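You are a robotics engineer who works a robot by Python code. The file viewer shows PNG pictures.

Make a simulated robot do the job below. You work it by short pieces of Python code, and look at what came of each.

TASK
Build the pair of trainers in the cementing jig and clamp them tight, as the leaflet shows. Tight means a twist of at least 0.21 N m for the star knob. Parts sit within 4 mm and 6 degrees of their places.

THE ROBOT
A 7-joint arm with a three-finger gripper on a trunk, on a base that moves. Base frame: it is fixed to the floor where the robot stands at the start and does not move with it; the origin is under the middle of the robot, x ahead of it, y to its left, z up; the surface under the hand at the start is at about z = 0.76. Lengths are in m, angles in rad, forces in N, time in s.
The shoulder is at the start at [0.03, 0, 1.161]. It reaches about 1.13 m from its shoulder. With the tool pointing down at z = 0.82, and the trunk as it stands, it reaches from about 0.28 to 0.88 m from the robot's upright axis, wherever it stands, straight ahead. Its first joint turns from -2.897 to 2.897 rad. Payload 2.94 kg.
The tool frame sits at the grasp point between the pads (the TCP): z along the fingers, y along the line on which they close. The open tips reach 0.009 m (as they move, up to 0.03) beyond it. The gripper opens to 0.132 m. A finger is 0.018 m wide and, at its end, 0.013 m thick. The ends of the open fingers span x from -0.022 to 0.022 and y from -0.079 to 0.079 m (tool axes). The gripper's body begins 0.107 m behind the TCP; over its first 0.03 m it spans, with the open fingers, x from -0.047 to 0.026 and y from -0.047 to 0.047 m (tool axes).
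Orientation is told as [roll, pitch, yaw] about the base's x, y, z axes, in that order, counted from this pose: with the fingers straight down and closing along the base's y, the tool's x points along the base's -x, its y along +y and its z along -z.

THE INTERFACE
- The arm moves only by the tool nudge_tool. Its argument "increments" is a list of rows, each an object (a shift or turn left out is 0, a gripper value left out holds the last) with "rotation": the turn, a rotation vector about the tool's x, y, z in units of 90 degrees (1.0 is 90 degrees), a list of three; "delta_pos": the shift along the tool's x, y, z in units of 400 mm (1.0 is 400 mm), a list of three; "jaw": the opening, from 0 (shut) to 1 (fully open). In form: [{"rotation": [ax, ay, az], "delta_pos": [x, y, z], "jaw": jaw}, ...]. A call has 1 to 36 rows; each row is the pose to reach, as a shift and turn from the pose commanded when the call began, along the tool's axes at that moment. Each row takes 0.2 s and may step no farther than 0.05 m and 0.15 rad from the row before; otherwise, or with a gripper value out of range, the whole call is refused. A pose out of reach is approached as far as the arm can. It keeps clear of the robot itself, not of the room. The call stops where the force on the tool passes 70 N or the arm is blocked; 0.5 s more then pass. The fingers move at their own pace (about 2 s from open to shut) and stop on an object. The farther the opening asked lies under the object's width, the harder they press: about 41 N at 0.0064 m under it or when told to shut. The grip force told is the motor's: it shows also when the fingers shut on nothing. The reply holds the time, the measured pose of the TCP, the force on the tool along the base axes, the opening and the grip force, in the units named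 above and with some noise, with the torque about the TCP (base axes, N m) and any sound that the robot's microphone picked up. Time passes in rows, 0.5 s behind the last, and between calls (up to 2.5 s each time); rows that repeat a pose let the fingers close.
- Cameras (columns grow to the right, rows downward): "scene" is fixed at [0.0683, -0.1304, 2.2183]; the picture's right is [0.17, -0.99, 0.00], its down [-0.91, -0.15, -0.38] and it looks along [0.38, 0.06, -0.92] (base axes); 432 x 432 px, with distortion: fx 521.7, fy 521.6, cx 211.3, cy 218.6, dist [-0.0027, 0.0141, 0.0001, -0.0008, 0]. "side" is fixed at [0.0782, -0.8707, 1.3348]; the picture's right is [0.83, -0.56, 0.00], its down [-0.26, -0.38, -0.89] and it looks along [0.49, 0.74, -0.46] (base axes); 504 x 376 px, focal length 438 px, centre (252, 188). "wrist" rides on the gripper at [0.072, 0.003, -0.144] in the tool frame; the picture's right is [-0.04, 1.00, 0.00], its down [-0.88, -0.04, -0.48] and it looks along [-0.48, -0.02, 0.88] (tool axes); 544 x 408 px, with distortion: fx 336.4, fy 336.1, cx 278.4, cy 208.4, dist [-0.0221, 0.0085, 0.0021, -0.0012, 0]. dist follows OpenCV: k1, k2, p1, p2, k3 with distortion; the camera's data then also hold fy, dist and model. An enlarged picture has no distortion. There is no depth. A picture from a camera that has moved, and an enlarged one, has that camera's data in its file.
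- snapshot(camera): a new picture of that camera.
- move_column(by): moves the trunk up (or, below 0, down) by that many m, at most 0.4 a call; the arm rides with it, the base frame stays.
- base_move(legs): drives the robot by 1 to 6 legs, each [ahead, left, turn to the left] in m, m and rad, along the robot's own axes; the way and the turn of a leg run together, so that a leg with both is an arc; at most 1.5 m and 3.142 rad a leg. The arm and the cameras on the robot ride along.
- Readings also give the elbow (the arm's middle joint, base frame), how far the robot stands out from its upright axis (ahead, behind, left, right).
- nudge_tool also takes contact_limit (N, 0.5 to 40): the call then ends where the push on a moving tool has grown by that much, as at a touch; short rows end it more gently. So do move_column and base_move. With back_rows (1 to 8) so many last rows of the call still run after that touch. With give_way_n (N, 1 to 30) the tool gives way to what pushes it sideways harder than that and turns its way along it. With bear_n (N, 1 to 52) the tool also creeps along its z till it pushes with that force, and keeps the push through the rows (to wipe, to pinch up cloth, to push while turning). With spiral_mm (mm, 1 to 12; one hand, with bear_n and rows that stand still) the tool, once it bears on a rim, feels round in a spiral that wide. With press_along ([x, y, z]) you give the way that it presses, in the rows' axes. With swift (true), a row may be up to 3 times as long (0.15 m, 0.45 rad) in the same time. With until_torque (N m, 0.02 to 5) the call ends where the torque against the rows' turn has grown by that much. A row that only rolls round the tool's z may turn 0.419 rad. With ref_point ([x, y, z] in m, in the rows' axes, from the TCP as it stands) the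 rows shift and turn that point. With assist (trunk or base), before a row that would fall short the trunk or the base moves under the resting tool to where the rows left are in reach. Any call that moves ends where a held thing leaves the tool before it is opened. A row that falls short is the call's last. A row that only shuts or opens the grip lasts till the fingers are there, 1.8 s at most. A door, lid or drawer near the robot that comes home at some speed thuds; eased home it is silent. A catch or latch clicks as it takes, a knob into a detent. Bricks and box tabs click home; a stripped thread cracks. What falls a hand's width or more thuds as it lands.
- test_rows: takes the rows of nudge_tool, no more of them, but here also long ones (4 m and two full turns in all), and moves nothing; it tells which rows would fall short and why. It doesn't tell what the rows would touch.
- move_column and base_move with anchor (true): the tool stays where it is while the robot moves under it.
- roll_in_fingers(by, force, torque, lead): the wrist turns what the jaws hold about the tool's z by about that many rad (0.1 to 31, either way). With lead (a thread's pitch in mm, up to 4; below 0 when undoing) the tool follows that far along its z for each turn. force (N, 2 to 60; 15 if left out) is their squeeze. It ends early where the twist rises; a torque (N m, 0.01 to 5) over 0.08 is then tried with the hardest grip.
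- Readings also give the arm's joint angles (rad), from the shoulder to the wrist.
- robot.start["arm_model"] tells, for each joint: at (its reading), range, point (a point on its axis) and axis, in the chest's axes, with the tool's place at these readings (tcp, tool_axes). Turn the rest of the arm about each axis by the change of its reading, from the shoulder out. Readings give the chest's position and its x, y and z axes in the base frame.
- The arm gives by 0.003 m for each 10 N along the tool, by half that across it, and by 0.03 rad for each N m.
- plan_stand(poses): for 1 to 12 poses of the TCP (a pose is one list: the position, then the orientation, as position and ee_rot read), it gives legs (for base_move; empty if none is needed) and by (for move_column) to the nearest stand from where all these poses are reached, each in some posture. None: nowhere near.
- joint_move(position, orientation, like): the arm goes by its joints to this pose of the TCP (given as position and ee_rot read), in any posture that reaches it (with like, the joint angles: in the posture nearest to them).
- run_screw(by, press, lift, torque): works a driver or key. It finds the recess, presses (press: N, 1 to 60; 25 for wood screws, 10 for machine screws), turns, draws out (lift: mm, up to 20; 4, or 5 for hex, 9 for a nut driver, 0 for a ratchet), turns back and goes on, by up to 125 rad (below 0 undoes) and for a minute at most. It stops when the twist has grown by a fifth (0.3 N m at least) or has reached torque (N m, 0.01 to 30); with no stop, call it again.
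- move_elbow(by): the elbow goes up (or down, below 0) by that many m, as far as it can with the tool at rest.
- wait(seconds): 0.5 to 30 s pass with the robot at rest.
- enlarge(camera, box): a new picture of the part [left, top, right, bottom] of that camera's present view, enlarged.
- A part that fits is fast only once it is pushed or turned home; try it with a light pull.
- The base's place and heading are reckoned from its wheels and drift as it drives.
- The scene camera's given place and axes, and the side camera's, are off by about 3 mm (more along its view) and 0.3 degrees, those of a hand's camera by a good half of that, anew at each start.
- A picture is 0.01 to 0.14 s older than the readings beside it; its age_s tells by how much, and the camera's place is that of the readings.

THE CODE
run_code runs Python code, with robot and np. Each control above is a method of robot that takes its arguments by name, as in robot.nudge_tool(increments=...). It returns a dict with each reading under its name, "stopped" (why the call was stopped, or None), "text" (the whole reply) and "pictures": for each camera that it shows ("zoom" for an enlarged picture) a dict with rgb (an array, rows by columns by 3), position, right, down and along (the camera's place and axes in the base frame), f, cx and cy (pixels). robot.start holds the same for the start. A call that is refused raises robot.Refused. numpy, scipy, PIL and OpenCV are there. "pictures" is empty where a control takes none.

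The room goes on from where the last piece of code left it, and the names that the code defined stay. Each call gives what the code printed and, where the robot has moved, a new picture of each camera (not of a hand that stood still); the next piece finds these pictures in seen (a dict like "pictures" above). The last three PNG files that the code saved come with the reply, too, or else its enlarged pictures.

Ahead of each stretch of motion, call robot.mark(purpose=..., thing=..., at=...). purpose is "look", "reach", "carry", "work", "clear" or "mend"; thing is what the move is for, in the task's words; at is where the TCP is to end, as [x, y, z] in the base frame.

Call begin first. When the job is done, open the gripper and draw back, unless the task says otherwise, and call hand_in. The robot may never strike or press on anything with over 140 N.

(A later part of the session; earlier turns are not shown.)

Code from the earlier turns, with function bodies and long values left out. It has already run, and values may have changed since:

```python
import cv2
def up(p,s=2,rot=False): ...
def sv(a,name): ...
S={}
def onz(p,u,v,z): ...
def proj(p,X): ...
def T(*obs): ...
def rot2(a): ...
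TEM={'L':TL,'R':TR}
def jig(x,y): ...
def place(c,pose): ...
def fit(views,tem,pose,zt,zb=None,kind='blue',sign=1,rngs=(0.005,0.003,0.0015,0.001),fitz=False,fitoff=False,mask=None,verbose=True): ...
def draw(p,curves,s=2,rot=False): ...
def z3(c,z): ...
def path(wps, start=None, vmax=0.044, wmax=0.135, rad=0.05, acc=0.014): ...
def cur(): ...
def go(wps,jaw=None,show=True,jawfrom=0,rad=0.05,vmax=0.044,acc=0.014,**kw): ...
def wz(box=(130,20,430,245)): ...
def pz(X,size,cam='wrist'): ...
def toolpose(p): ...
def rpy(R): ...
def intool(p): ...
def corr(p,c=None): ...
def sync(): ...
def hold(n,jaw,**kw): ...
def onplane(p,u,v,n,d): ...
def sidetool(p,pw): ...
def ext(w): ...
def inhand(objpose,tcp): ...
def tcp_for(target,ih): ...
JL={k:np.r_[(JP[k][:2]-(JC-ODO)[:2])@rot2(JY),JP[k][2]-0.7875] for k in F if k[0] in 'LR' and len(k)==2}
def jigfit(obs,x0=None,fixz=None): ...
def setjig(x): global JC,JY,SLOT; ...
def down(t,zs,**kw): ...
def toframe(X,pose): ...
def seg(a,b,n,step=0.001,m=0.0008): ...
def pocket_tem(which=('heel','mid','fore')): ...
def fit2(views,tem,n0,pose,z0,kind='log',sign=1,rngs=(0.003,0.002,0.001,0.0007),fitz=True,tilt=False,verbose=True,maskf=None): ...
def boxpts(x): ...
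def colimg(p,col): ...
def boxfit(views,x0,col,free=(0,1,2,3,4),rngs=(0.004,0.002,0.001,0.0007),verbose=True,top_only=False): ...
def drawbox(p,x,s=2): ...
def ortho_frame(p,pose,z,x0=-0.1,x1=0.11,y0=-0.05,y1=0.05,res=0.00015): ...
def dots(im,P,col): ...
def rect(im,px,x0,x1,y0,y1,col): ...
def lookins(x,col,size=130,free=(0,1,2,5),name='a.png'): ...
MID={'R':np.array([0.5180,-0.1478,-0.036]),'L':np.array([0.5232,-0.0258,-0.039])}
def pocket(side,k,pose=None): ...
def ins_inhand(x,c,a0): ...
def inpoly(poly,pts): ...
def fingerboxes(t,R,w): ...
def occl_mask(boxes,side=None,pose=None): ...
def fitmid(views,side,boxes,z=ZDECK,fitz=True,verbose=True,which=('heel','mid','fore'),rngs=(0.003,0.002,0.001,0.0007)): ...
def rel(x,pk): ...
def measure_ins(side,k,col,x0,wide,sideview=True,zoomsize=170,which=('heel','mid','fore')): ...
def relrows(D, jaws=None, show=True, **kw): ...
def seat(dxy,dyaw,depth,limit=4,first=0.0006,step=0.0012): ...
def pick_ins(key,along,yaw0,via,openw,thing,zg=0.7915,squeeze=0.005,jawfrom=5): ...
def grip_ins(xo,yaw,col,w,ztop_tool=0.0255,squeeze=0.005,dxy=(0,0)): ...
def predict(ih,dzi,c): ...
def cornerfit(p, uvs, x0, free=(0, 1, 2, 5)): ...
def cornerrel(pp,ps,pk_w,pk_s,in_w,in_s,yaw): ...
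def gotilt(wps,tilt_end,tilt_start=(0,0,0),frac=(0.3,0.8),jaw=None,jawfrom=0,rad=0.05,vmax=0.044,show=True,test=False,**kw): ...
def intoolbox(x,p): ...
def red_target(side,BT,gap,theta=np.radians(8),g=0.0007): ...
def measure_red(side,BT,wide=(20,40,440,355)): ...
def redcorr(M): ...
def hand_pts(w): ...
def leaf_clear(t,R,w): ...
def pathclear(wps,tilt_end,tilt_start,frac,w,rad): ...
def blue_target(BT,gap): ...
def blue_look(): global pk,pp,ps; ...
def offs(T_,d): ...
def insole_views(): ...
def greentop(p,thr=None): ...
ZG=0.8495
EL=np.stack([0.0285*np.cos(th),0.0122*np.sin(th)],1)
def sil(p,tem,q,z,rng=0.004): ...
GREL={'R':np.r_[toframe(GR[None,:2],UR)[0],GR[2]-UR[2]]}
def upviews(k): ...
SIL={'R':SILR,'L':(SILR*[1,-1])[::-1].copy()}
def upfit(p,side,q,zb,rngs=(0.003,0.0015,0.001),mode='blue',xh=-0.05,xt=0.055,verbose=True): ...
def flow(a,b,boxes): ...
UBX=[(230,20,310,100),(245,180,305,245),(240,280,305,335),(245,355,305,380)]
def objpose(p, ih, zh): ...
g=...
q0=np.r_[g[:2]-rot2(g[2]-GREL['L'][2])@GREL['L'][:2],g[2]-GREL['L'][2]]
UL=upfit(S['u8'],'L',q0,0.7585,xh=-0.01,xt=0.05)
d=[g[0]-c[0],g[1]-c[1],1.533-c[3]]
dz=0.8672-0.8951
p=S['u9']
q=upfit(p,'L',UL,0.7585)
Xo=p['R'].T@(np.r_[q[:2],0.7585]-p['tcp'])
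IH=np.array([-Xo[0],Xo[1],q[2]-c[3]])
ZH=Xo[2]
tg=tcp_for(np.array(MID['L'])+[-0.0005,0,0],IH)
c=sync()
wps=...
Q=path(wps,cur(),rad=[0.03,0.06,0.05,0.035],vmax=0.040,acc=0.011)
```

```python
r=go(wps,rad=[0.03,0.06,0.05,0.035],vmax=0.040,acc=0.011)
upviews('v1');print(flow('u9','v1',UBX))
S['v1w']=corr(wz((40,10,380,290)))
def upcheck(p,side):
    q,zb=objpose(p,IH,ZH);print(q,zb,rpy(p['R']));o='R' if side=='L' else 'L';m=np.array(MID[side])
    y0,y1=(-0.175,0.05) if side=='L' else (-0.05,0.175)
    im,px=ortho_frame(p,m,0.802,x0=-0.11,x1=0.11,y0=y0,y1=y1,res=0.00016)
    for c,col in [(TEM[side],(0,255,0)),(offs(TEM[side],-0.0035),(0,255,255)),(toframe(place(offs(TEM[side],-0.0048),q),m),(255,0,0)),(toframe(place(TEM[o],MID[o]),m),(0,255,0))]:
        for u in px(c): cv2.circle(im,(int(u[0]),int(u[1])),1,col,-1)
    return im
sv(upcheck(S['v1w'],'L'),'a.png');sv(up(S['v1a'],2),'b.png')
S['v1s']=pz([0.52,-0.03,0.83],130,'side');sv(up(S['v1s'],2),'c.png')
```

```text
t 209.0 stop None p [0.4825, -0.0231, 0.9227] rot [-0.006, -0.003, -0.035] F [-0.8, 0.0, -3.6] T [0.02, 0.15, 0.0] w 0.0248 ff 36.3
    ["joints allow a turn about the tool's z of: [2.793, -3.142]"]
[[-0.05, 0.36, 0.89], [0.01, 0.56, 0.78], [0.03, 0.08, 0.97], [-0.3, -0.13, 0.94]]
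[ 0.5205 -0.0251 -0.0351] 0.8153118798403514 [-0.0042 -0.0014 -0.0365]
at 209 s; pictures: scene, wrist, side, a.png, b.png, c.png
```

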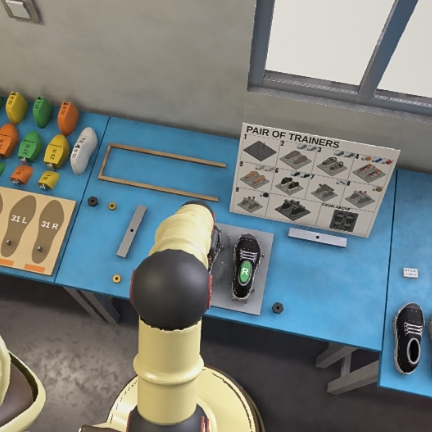

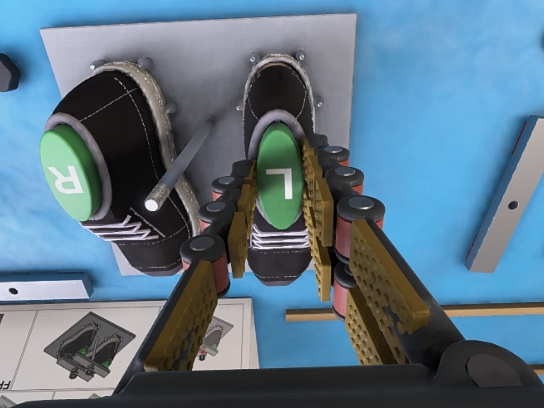

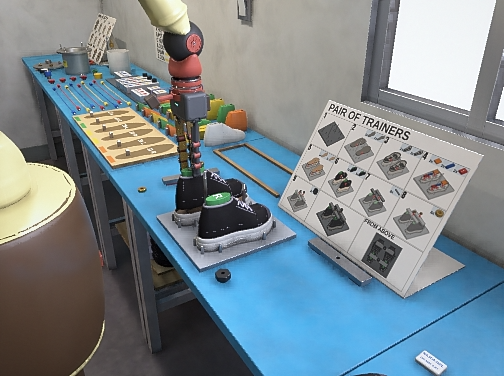

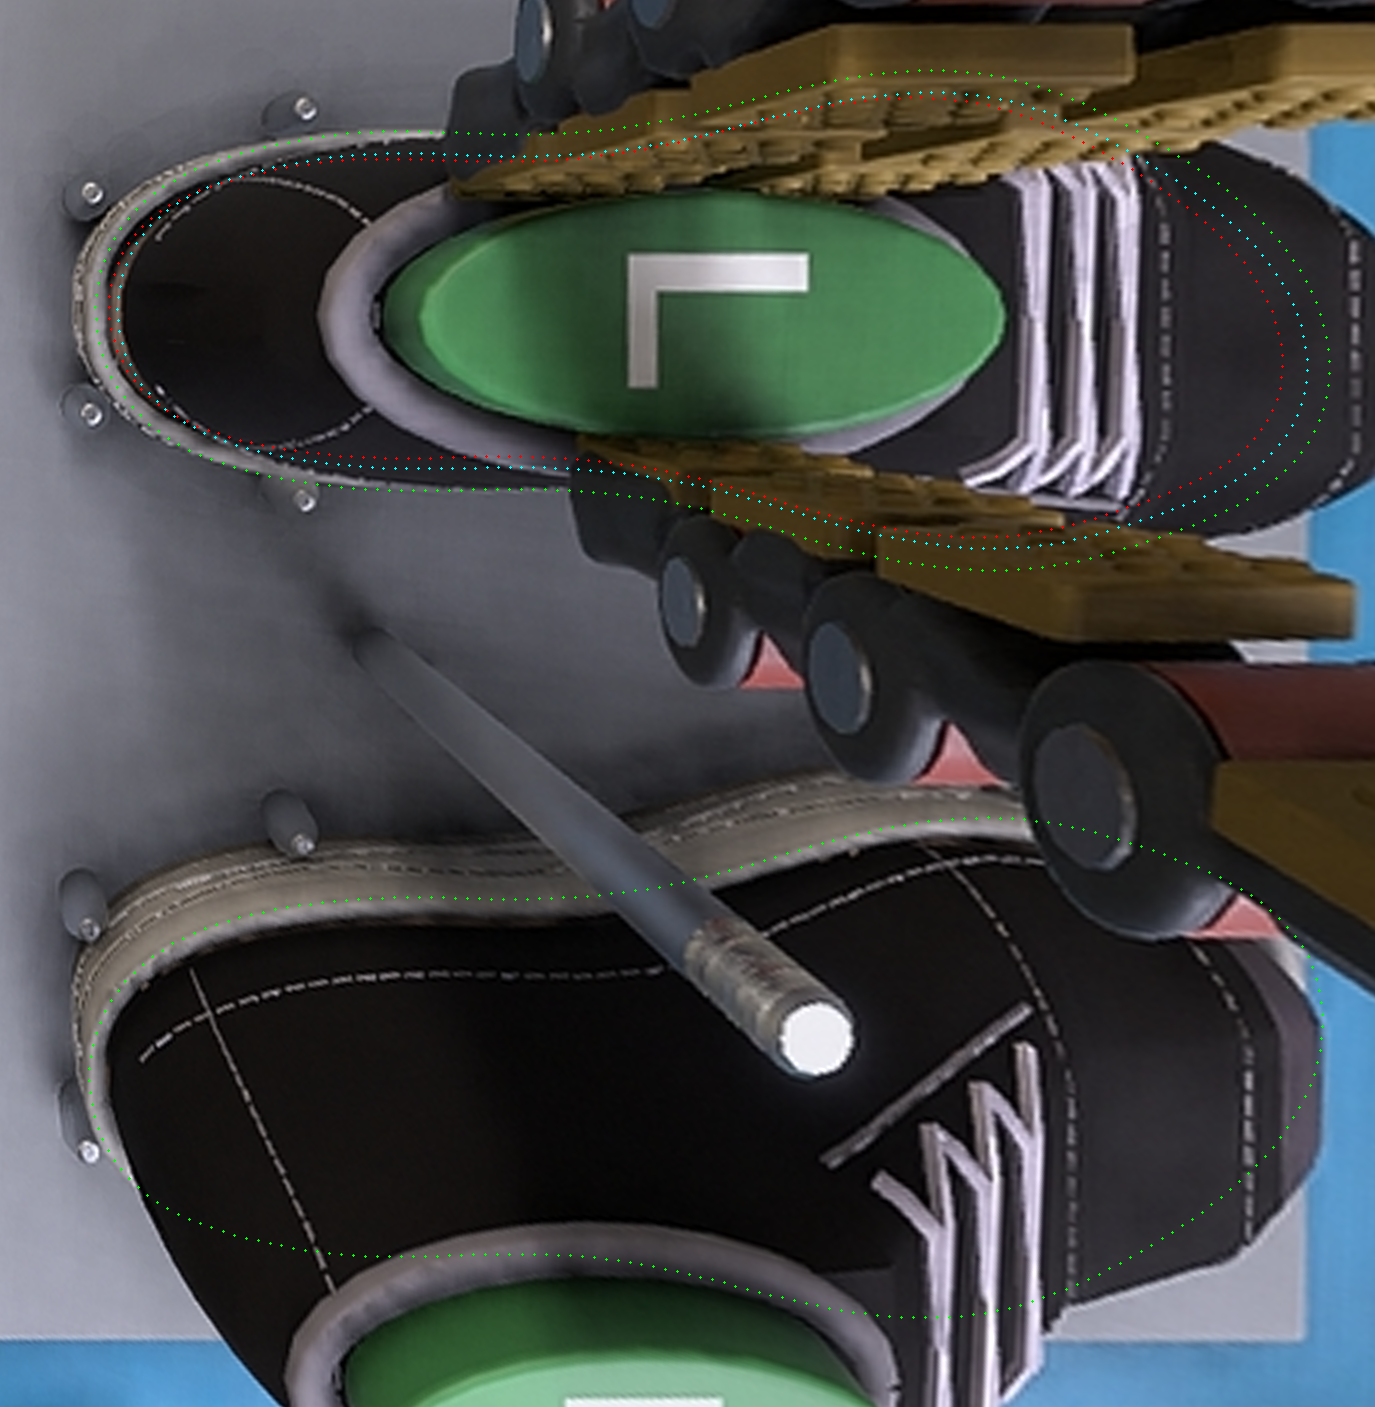

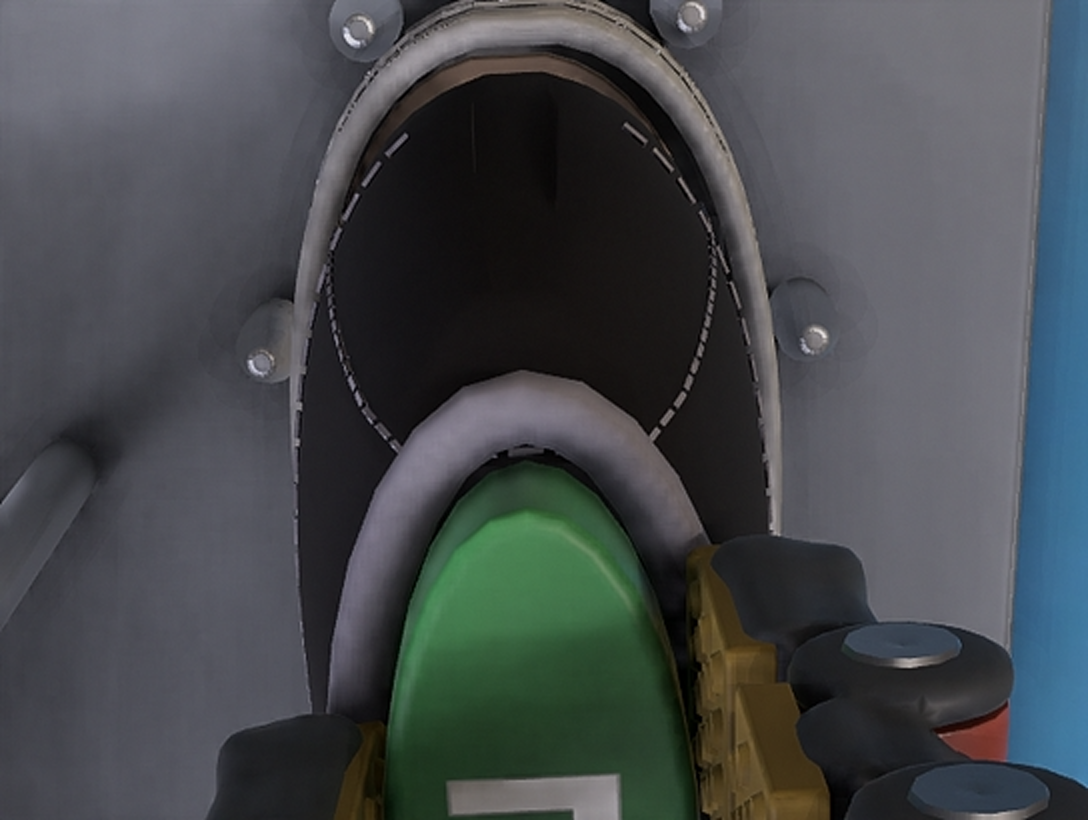

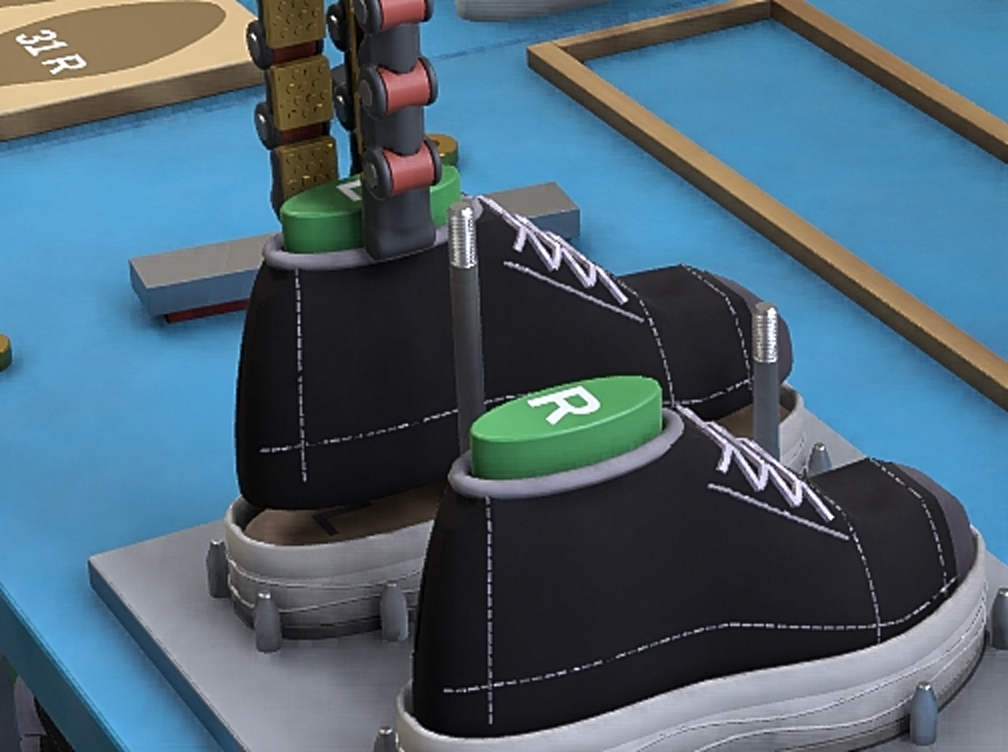

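```python
D=[[-0.0001,0.0,-z,-0.001] for z in (0.004,0.008,0.011,0.0135,0.0155,0.017,0.0185,0.020,0.0215)]
r=relrows(D,contact_limit=6)
upviews('v2');print(flow('u9','v2',UBX),S['v2']['tcp'])
S['v2s']=pz([0.52,-0.03,0.83],130,'side');sv(np.vstack([up(S[k],2) for k in('v2a','v2b')]),'a.png');sv(up(S['v2s'],3),'b.png')
```

```text
t 211.4 stop stopped in row 9: the force on the tool changed by as much as was asked; the commanded pose now lies on the row's line, as far along as the tool got p [0.4818, -0.0234, 0.9061] rot [-0.006, -0.008, -0.035] F [-0.4, -0.9, -4.5] T [-0.02, 0.15, 0.0] w 0.0248 ff 36.7
    ["joints allow a turn about the tool's z of: [2.793, -3.142]", "stopped in row 9: the force on the tool changed by as much as was asked; the commanded pose now lies on the row's line, as far along as the tool got"]
[[-0.01, 0.27, 0.89], [0.01, 0.73, 0.78], [-0.47, -0.11, 0.95], [-0.11, -0.85, 0.91]] [ 0.4816 -0.024   0.9052]
at 211 s; pictures: scene, wrist, side, a.png, b.png
```

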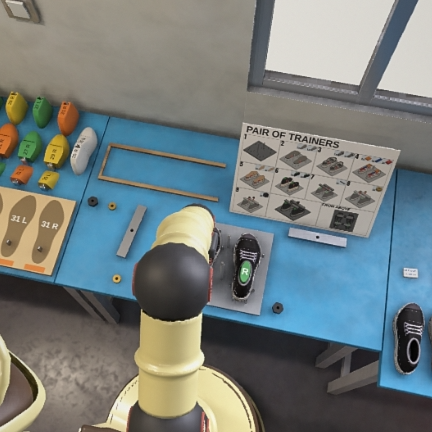

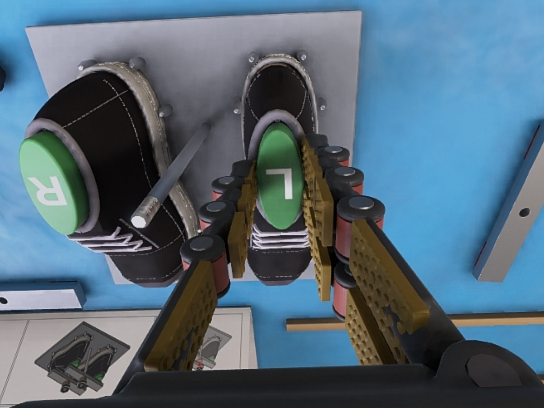

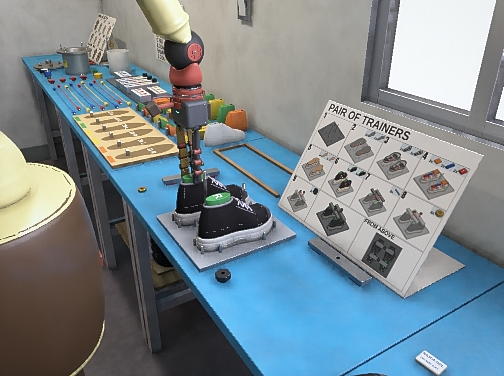

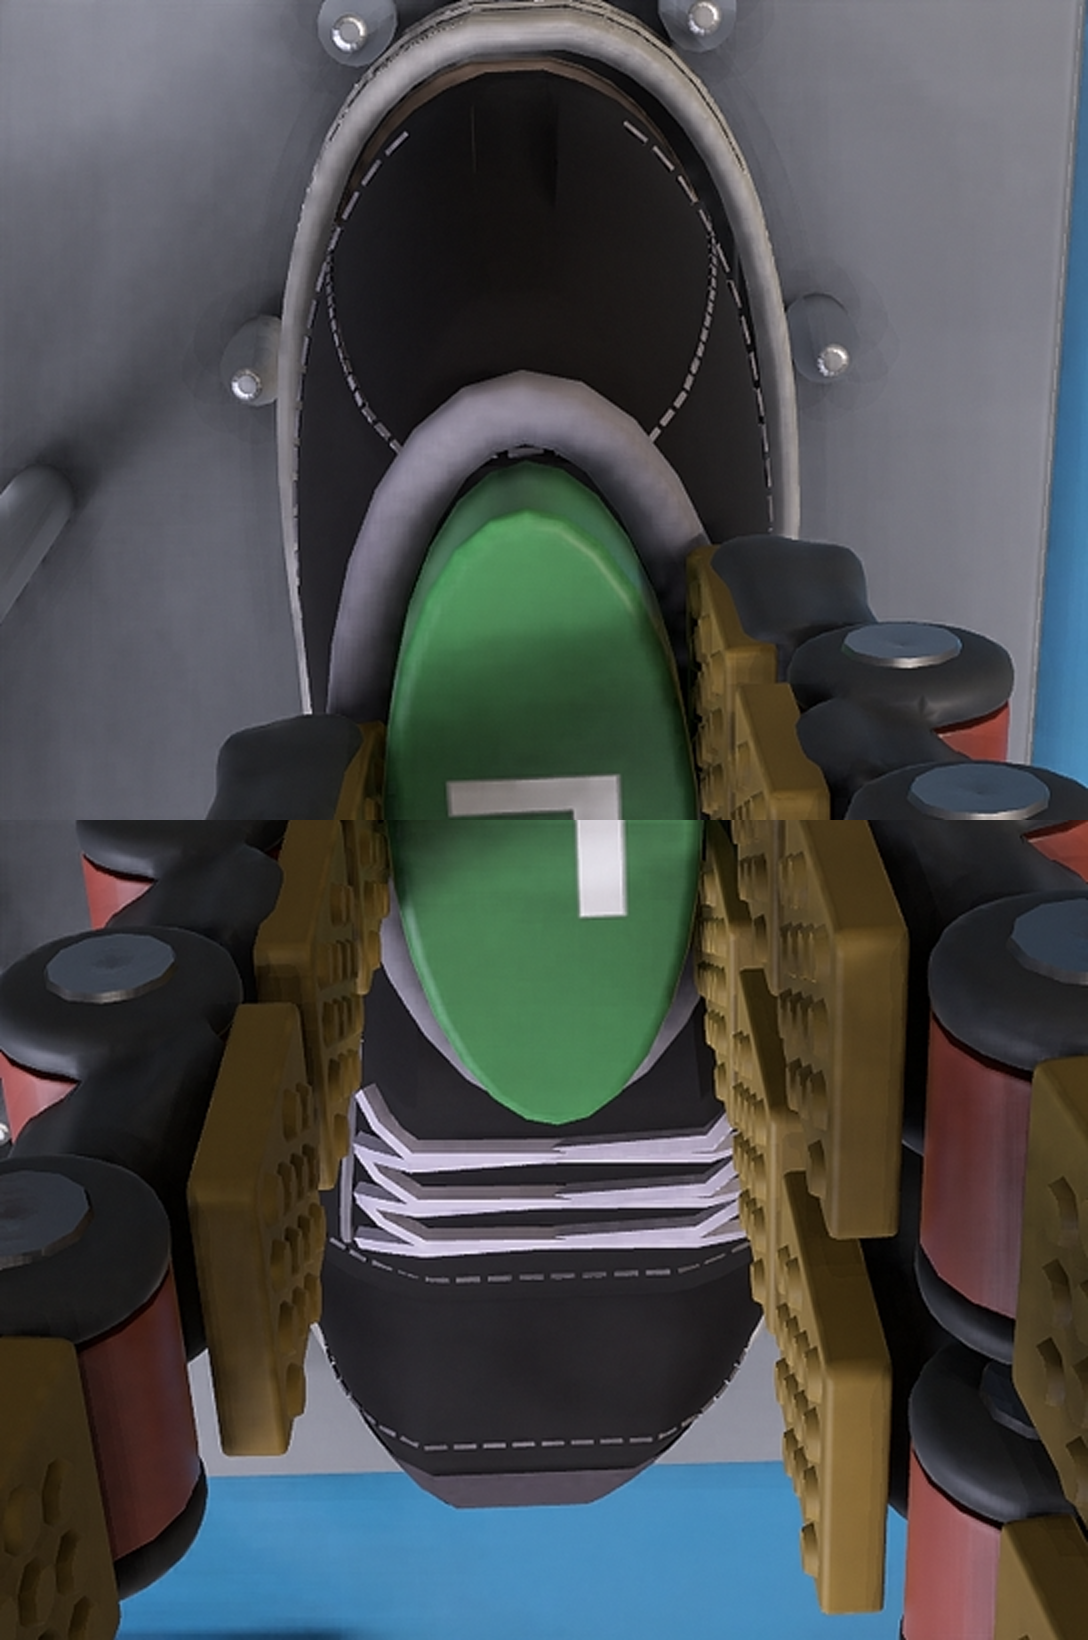

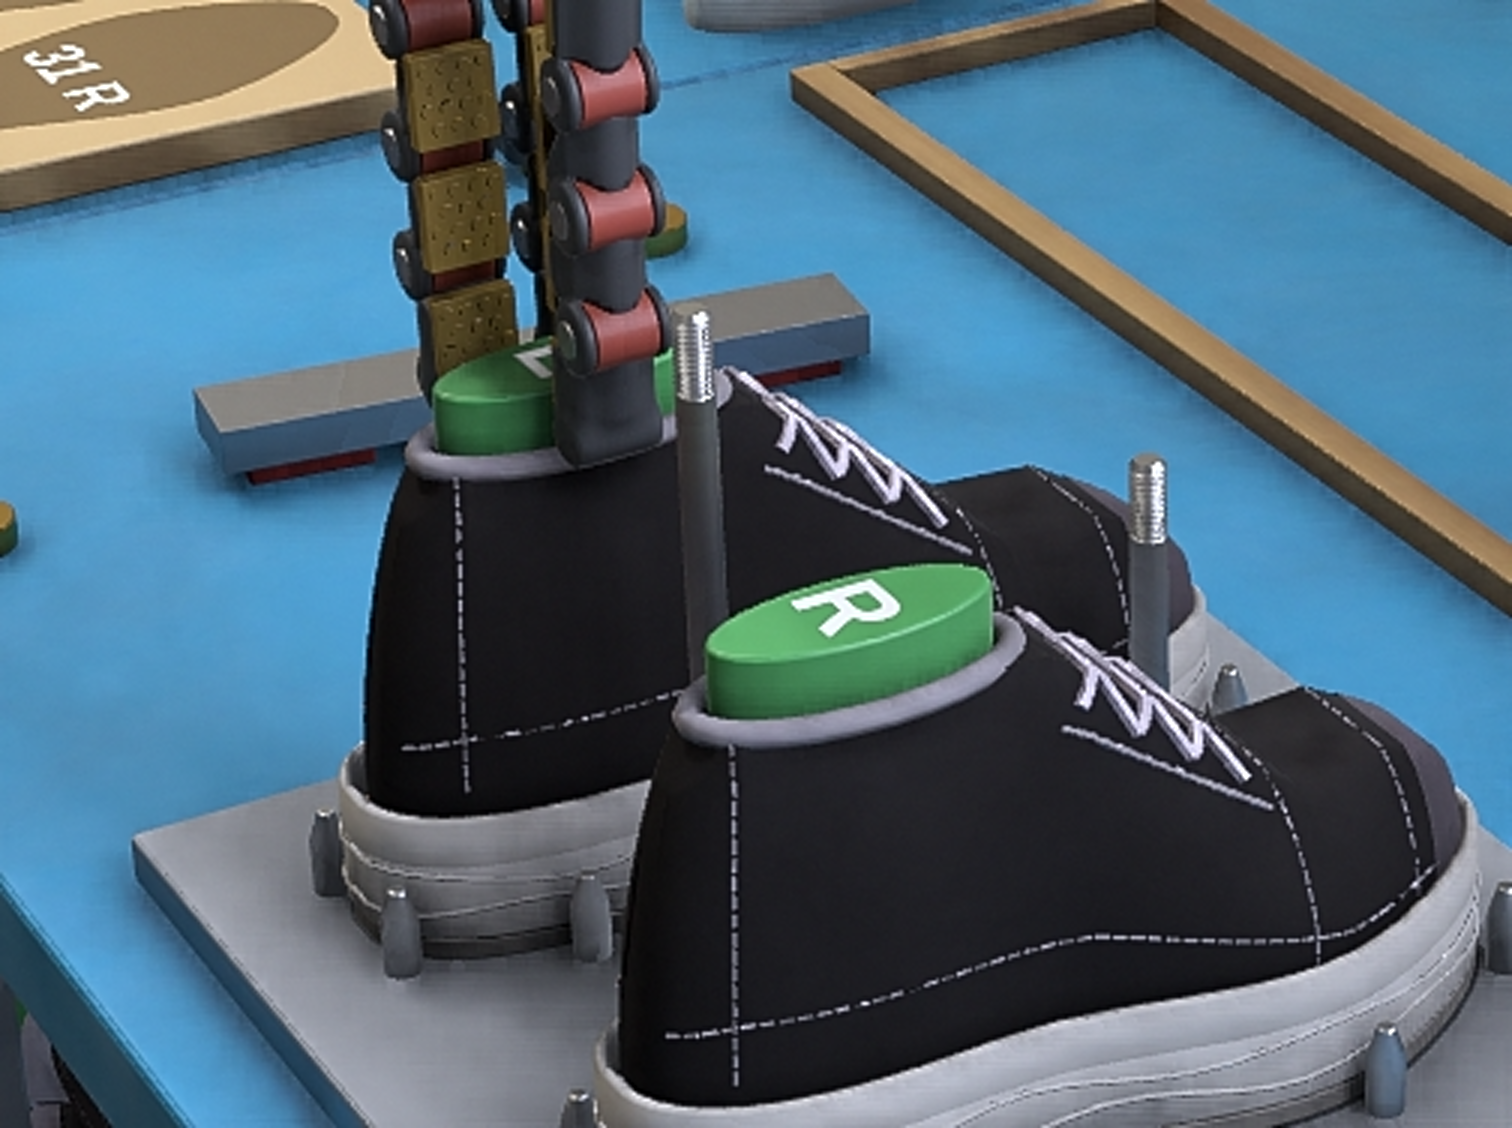

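```python
S['hp_v2']=pz([0.48,-0.085,0.923],70)
r=relrows([[0,0,-0.0008,0],[0,0,-0.0016,0]])
robot.mark(purpose='clear',thing='left upper',at=[0.482,-0.024,0.94])
r=relrows([[0,0,0,0]]*2,0.040)
upviews('v3');print(flow('u9','v3',UBX),S['v3']['tcp'])
S['hp_v3']=pz([0.48,-0.085,0.923],70);S['tp_v3']=pz([0.58,-0.0885,0.865],70)
S['barL_c']=pz([0.58,0.2,0.774],90,'scene');S['barL_s']=pz([0.58,0.2,0.774],100,'side')
sv(up(S['v3'],2),'a.png');sv(np.hstack([up(S['hp_v3'],1),up(S['tp_v3'],1)]),'b.png');sv(up(S['barL_c'],2),'c.png')
```

```text
t 211.9 stop None p [0.4817, -0.0231, 0.906] rot [-0.006, -0.004, -0.035] F [-0.4, -0.1, 1.1] T [0.09, 0.25, 0.05] w 0.0248 ff 36.1
    ["joints allow a turn about the tool's z of: [2.793, -3.142]"]
t 213.6 stop None p [0.4819, -0.023, 0.9061] rot [-0.005, -0.007, -0.038] F [-0.8, -0.4, 0.2] T [0.0, 0.01, -0.04] w 0.0401 ff 0.0
    ['mean force: [-0.04, -0.52, -0.49]', "joints allow a turn about the tool's z of: [2.793, -3.142]"]
[[-2.26, 1.1, 0.88], [-3.27, 1.07, 0.84], [-4.15, -0.4, 0.88], [-2.36, -1.39, 0.83]] [ 0.4821 -0.0241  0.9046]
at 214 s; pictures: scene, wrist, side, a.png, b.png, c.png
```

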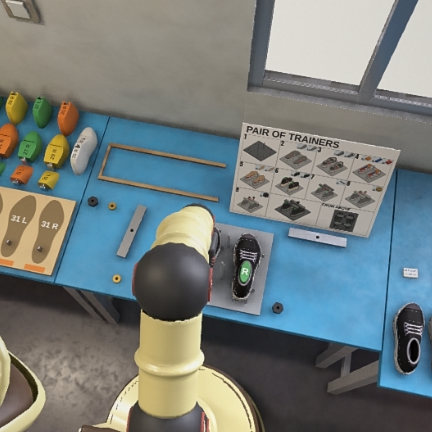

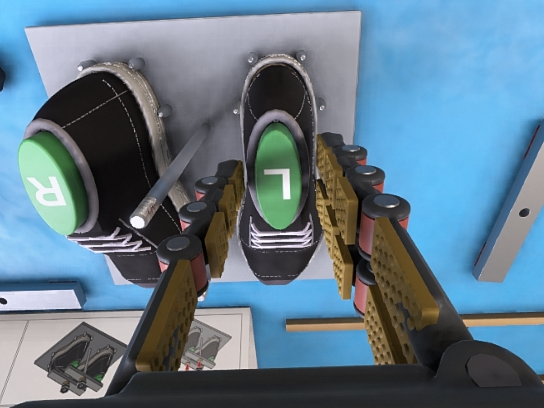

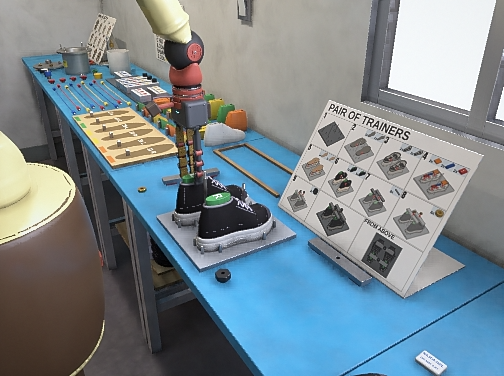

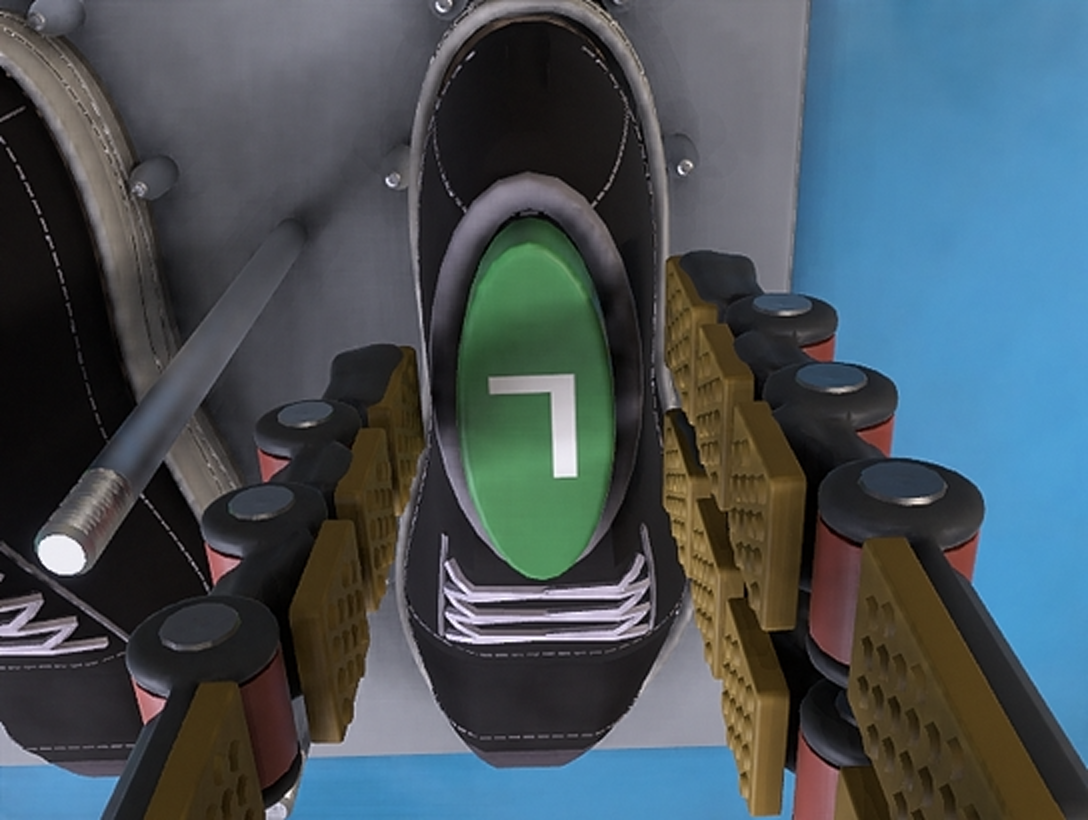

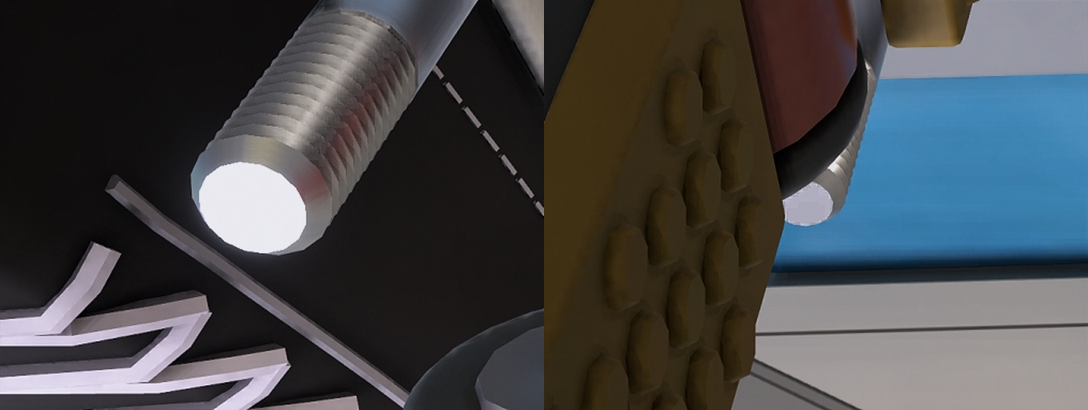

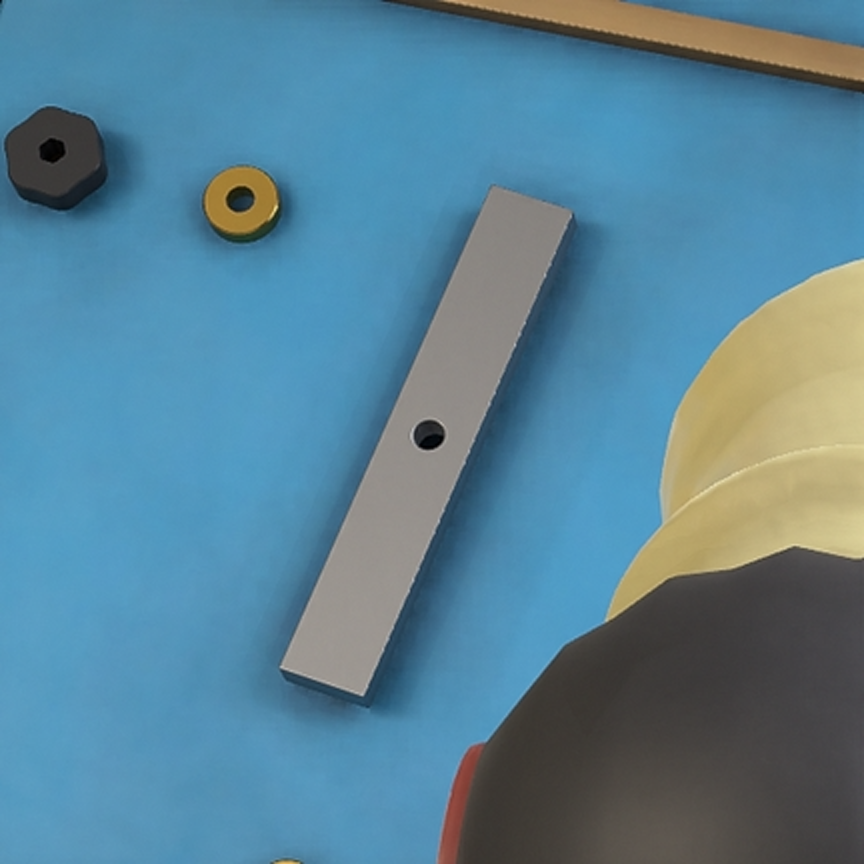

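```python
def o2uv(p,m,u,v,x0,y1,res,z):
    X=np.r_[place(np.array([[x0+(u+.5)*res,y1-(v+.5)*res]]),m)[0],z];return proj(p,X)
a=o2uv(S['u5w'],np.array(MID['R']),835,397,-0.11,0.175,0.00016,0.802)
b=o2uv(S['v1w'],np.array(MID['L']),816,1039,-0.11,0.05,0.00016,0.802)
print(T((S['u5w'],*a),(S['v1w'],*b),(S['hp_v3'],252.5,207.5)))
S['hp_s']=pz([0.48,-0.085,0.915],40,'side');S['tp_s']=pz([0.58,-0.0885,0.86],40,'side')
sv(np.hstack([up(S['hp_s'],2),up(S['tp_s'],2)])[:,200:-200],'a.png')
for n,uv in dict(hole=(429,435),c1=(492,185),c2=(574,211),c3=(365,698),c4=(280,668)).items(): print(n,onz(S['barL_c'],uv[0]/2,uv[1]/2,0.7745))
sv(up(S['barL_s'],3),'b.png')
print(JL)
```

```text
(array([ 0.4793, -0.0855,  0.9234]), array([0.0805, 0.5216, 0.466 ]))
hole [0.5796 0.203  0.7745]
c1 [0.6655 0.2027 0.7745]
c2 [0.6611 0.1752 0.7745]
c3 [0.4931 0.2027 0.7745]
c4 [0.4981 0.2304 0.7745]
{'R1': array([-0.0933, -0.0808,  0.    ]), 'R2': array([-0.0932, -0.0433,  0.    ]), 'R3': array([-0.0572, -0.0952,  0.    ]), 'R4': array([-0.0573, -0.029 ,  0.    ]), 'R5': array([ 0.0511, -0.1045,  0.    ]), 'R6': array([ 0.0499, -0.0158,  0.    ]), 'R7': array([ 0.1003, -0.0732,  0.    ]), 'R8': array([ 0.0997, -0.0344,  0.    ]), 'L1': array([-0.0932,  0.0433,  0.    ]), 'L2': array([-0.0933,  0.0808,  0.    ]), 'L3': array([-0.0573,  0.029 ,  0.    ]), 'L4': array([-0.0572,  0.0952,  0.    ]), 'L5': array([0.0499, 0.0158, 0.    ]), 'L6': array([0.0511, 0.1045, 0.    ]), 'L7': array([0.0997, 0.0344, 0.    ]), 'L8': array([0.1003, 0.0732, 0.    ])}
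at 214 s; pictures: a.png, b.png
```

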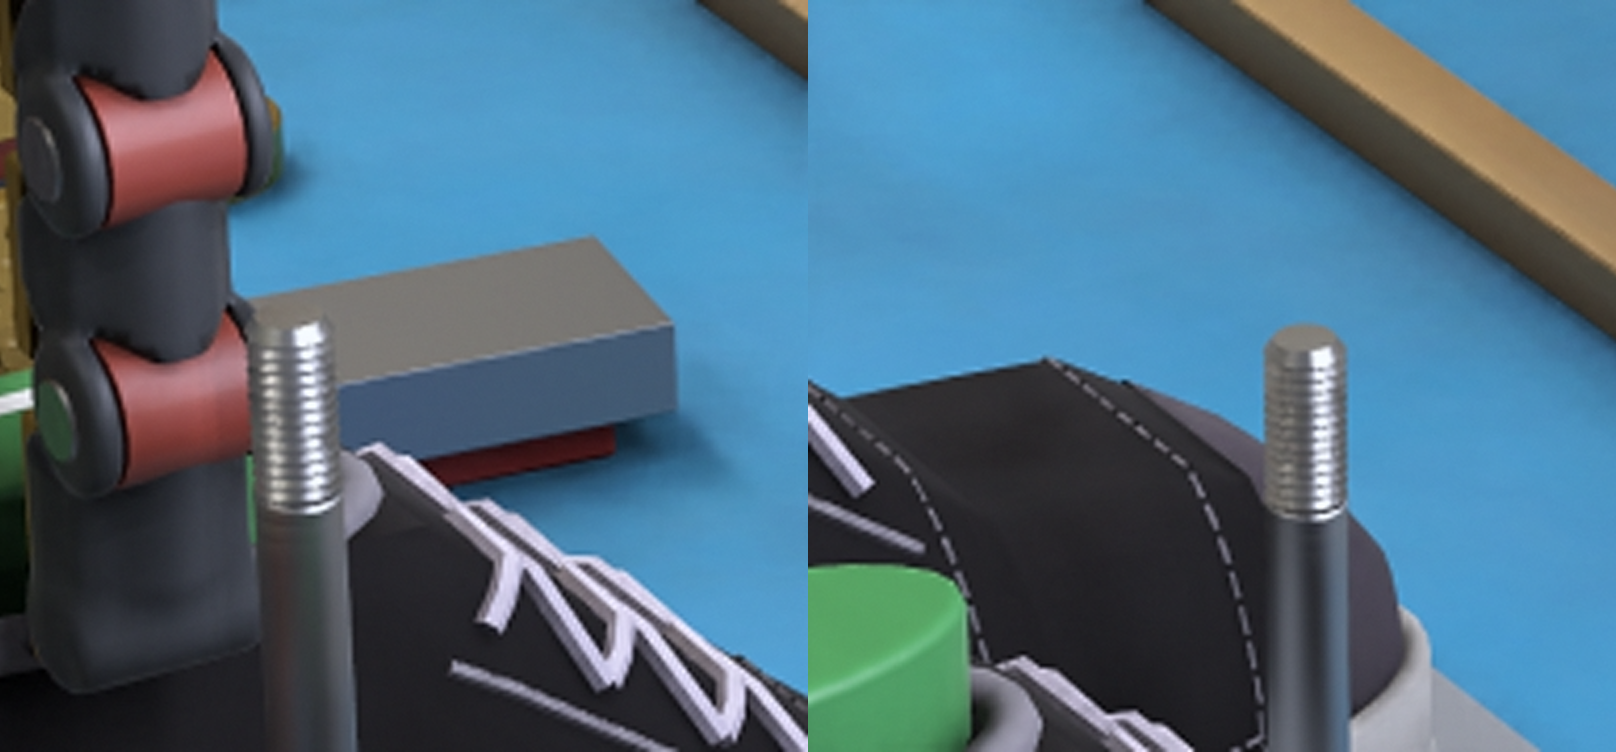

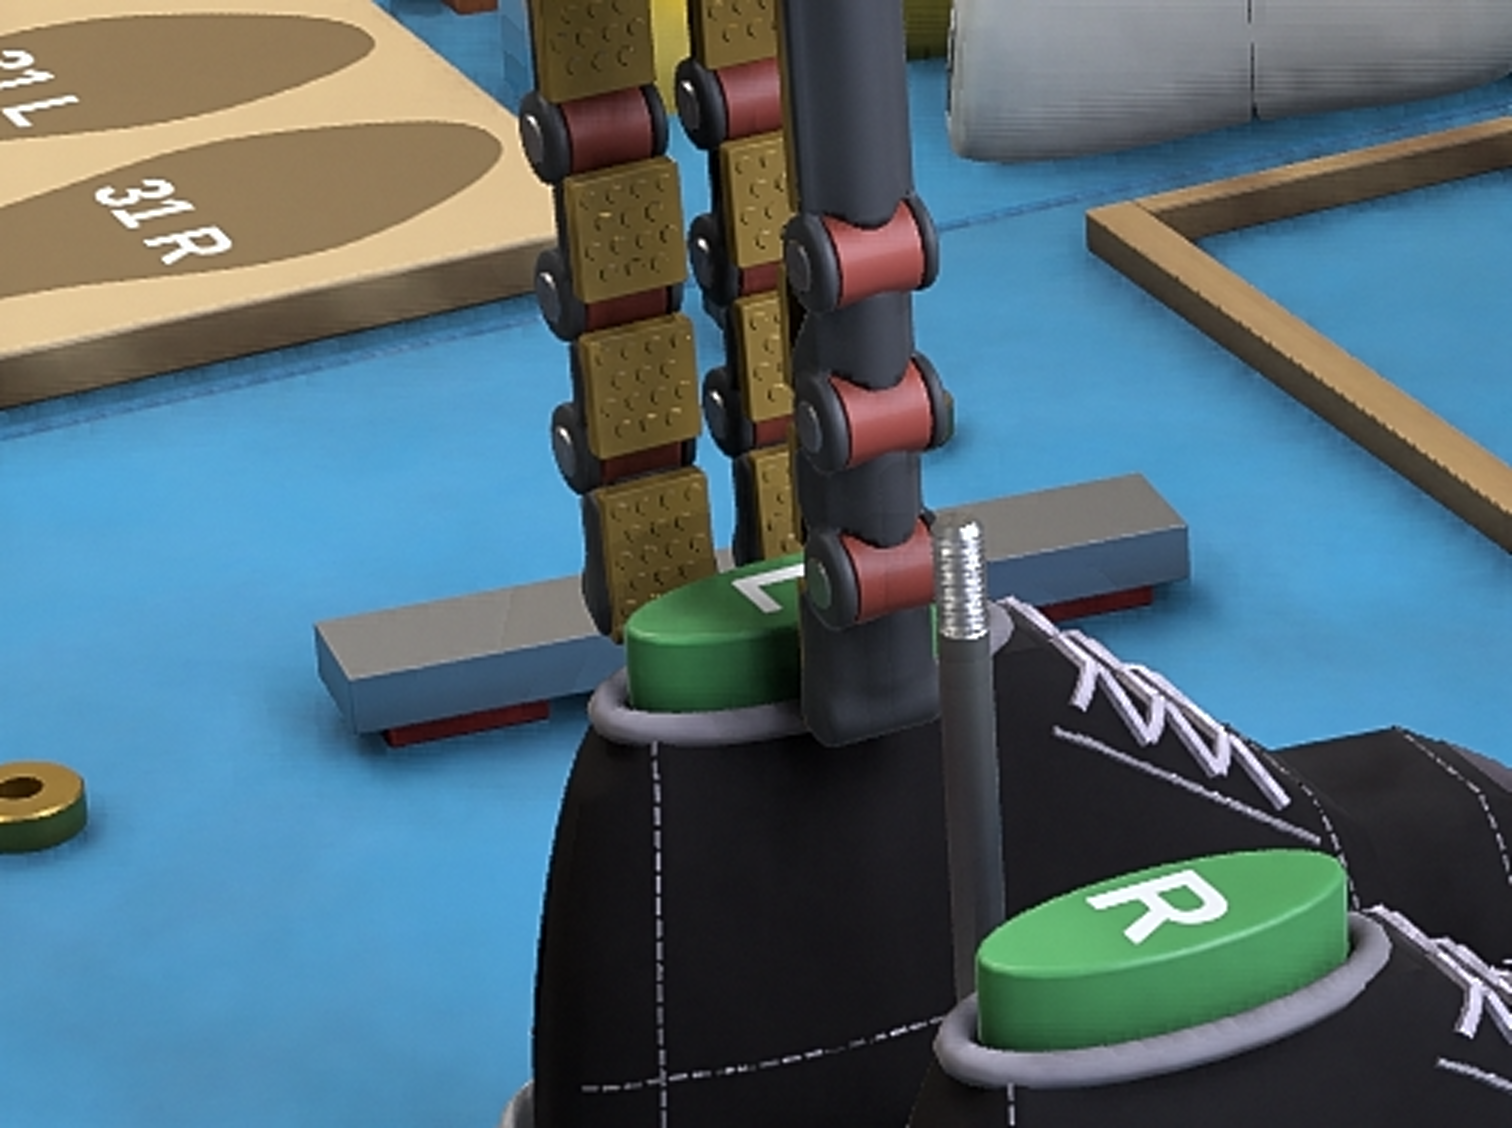

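```python
print(T((S['u5w'],*a),(S['v1w'],*b),(S['hp_v3'],252.5,207.5),(S['hp_s'],246,159)))
print(T((S['tp_v3'],263,204),(S['tp_s'],249,167.5)), onz(S['hp_s'],246,159,0.9234), jig(-0.0406,0),jig(0.0595,0))
c=sync()
robot.mark(purpose='reach',thing='bar',at=[0.5796,0.201,0.792])
r=go([(c[0],c[1]+0.001,0.942,c[5]),(0.51,0.05,0.942,-0.07),(0.5796,0.201,0.87,-0.163),(0.5796,0.201,0.826,-0.163)],rad=[0.02,0.04,0.03],jaw=0.042,jawfrom=4)
S['b1']=corr(wz((110,40,450,296)));S['b1h']=pz([0.5796,0.201,0.7745],90);print(S['b1']['tcp'],rpy(S['b1']['R']))
S['w1a']=pz([0.652,0.279,0.765],90);S['k1a']=pz([0.654,0.339,0.776],90)
sv(up(S['b1'],3),'a.png');sv(np.hstack([up(S[k],1) for k in('b1h','w1a','k1a')]),'b.png')
```

```text
(array([ 0.4789, -0.0853,  0.9236]), array([0.4717, 0.4704, 0.6061, 0.8848]))
(array([ 0.578 , -0.089 ,  0.8659]), array([0.3086, 0.3086])) [ 0.478  -0.0852  0.9234] [ 0.4803 -0.0849] [ 0.5804 -0.0886]
t 216.2 stop None p [0.5791, 0.2021, 0.8255] rot [0.002, -0.007, -0.158] F [-0.2, 0.4, 0.7] T [-0.03, -0.03, -0.01] w 0.0422 ff 0.1
    ["joints allow a turn about the tool's z of: [2.269, -3.491]"]
[0.5798 0.2029 0.8255] [ 0.0022 -0.003  -0.1611]
at 216 s; pictures: scene, wrist, side, a.png, b.png
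```

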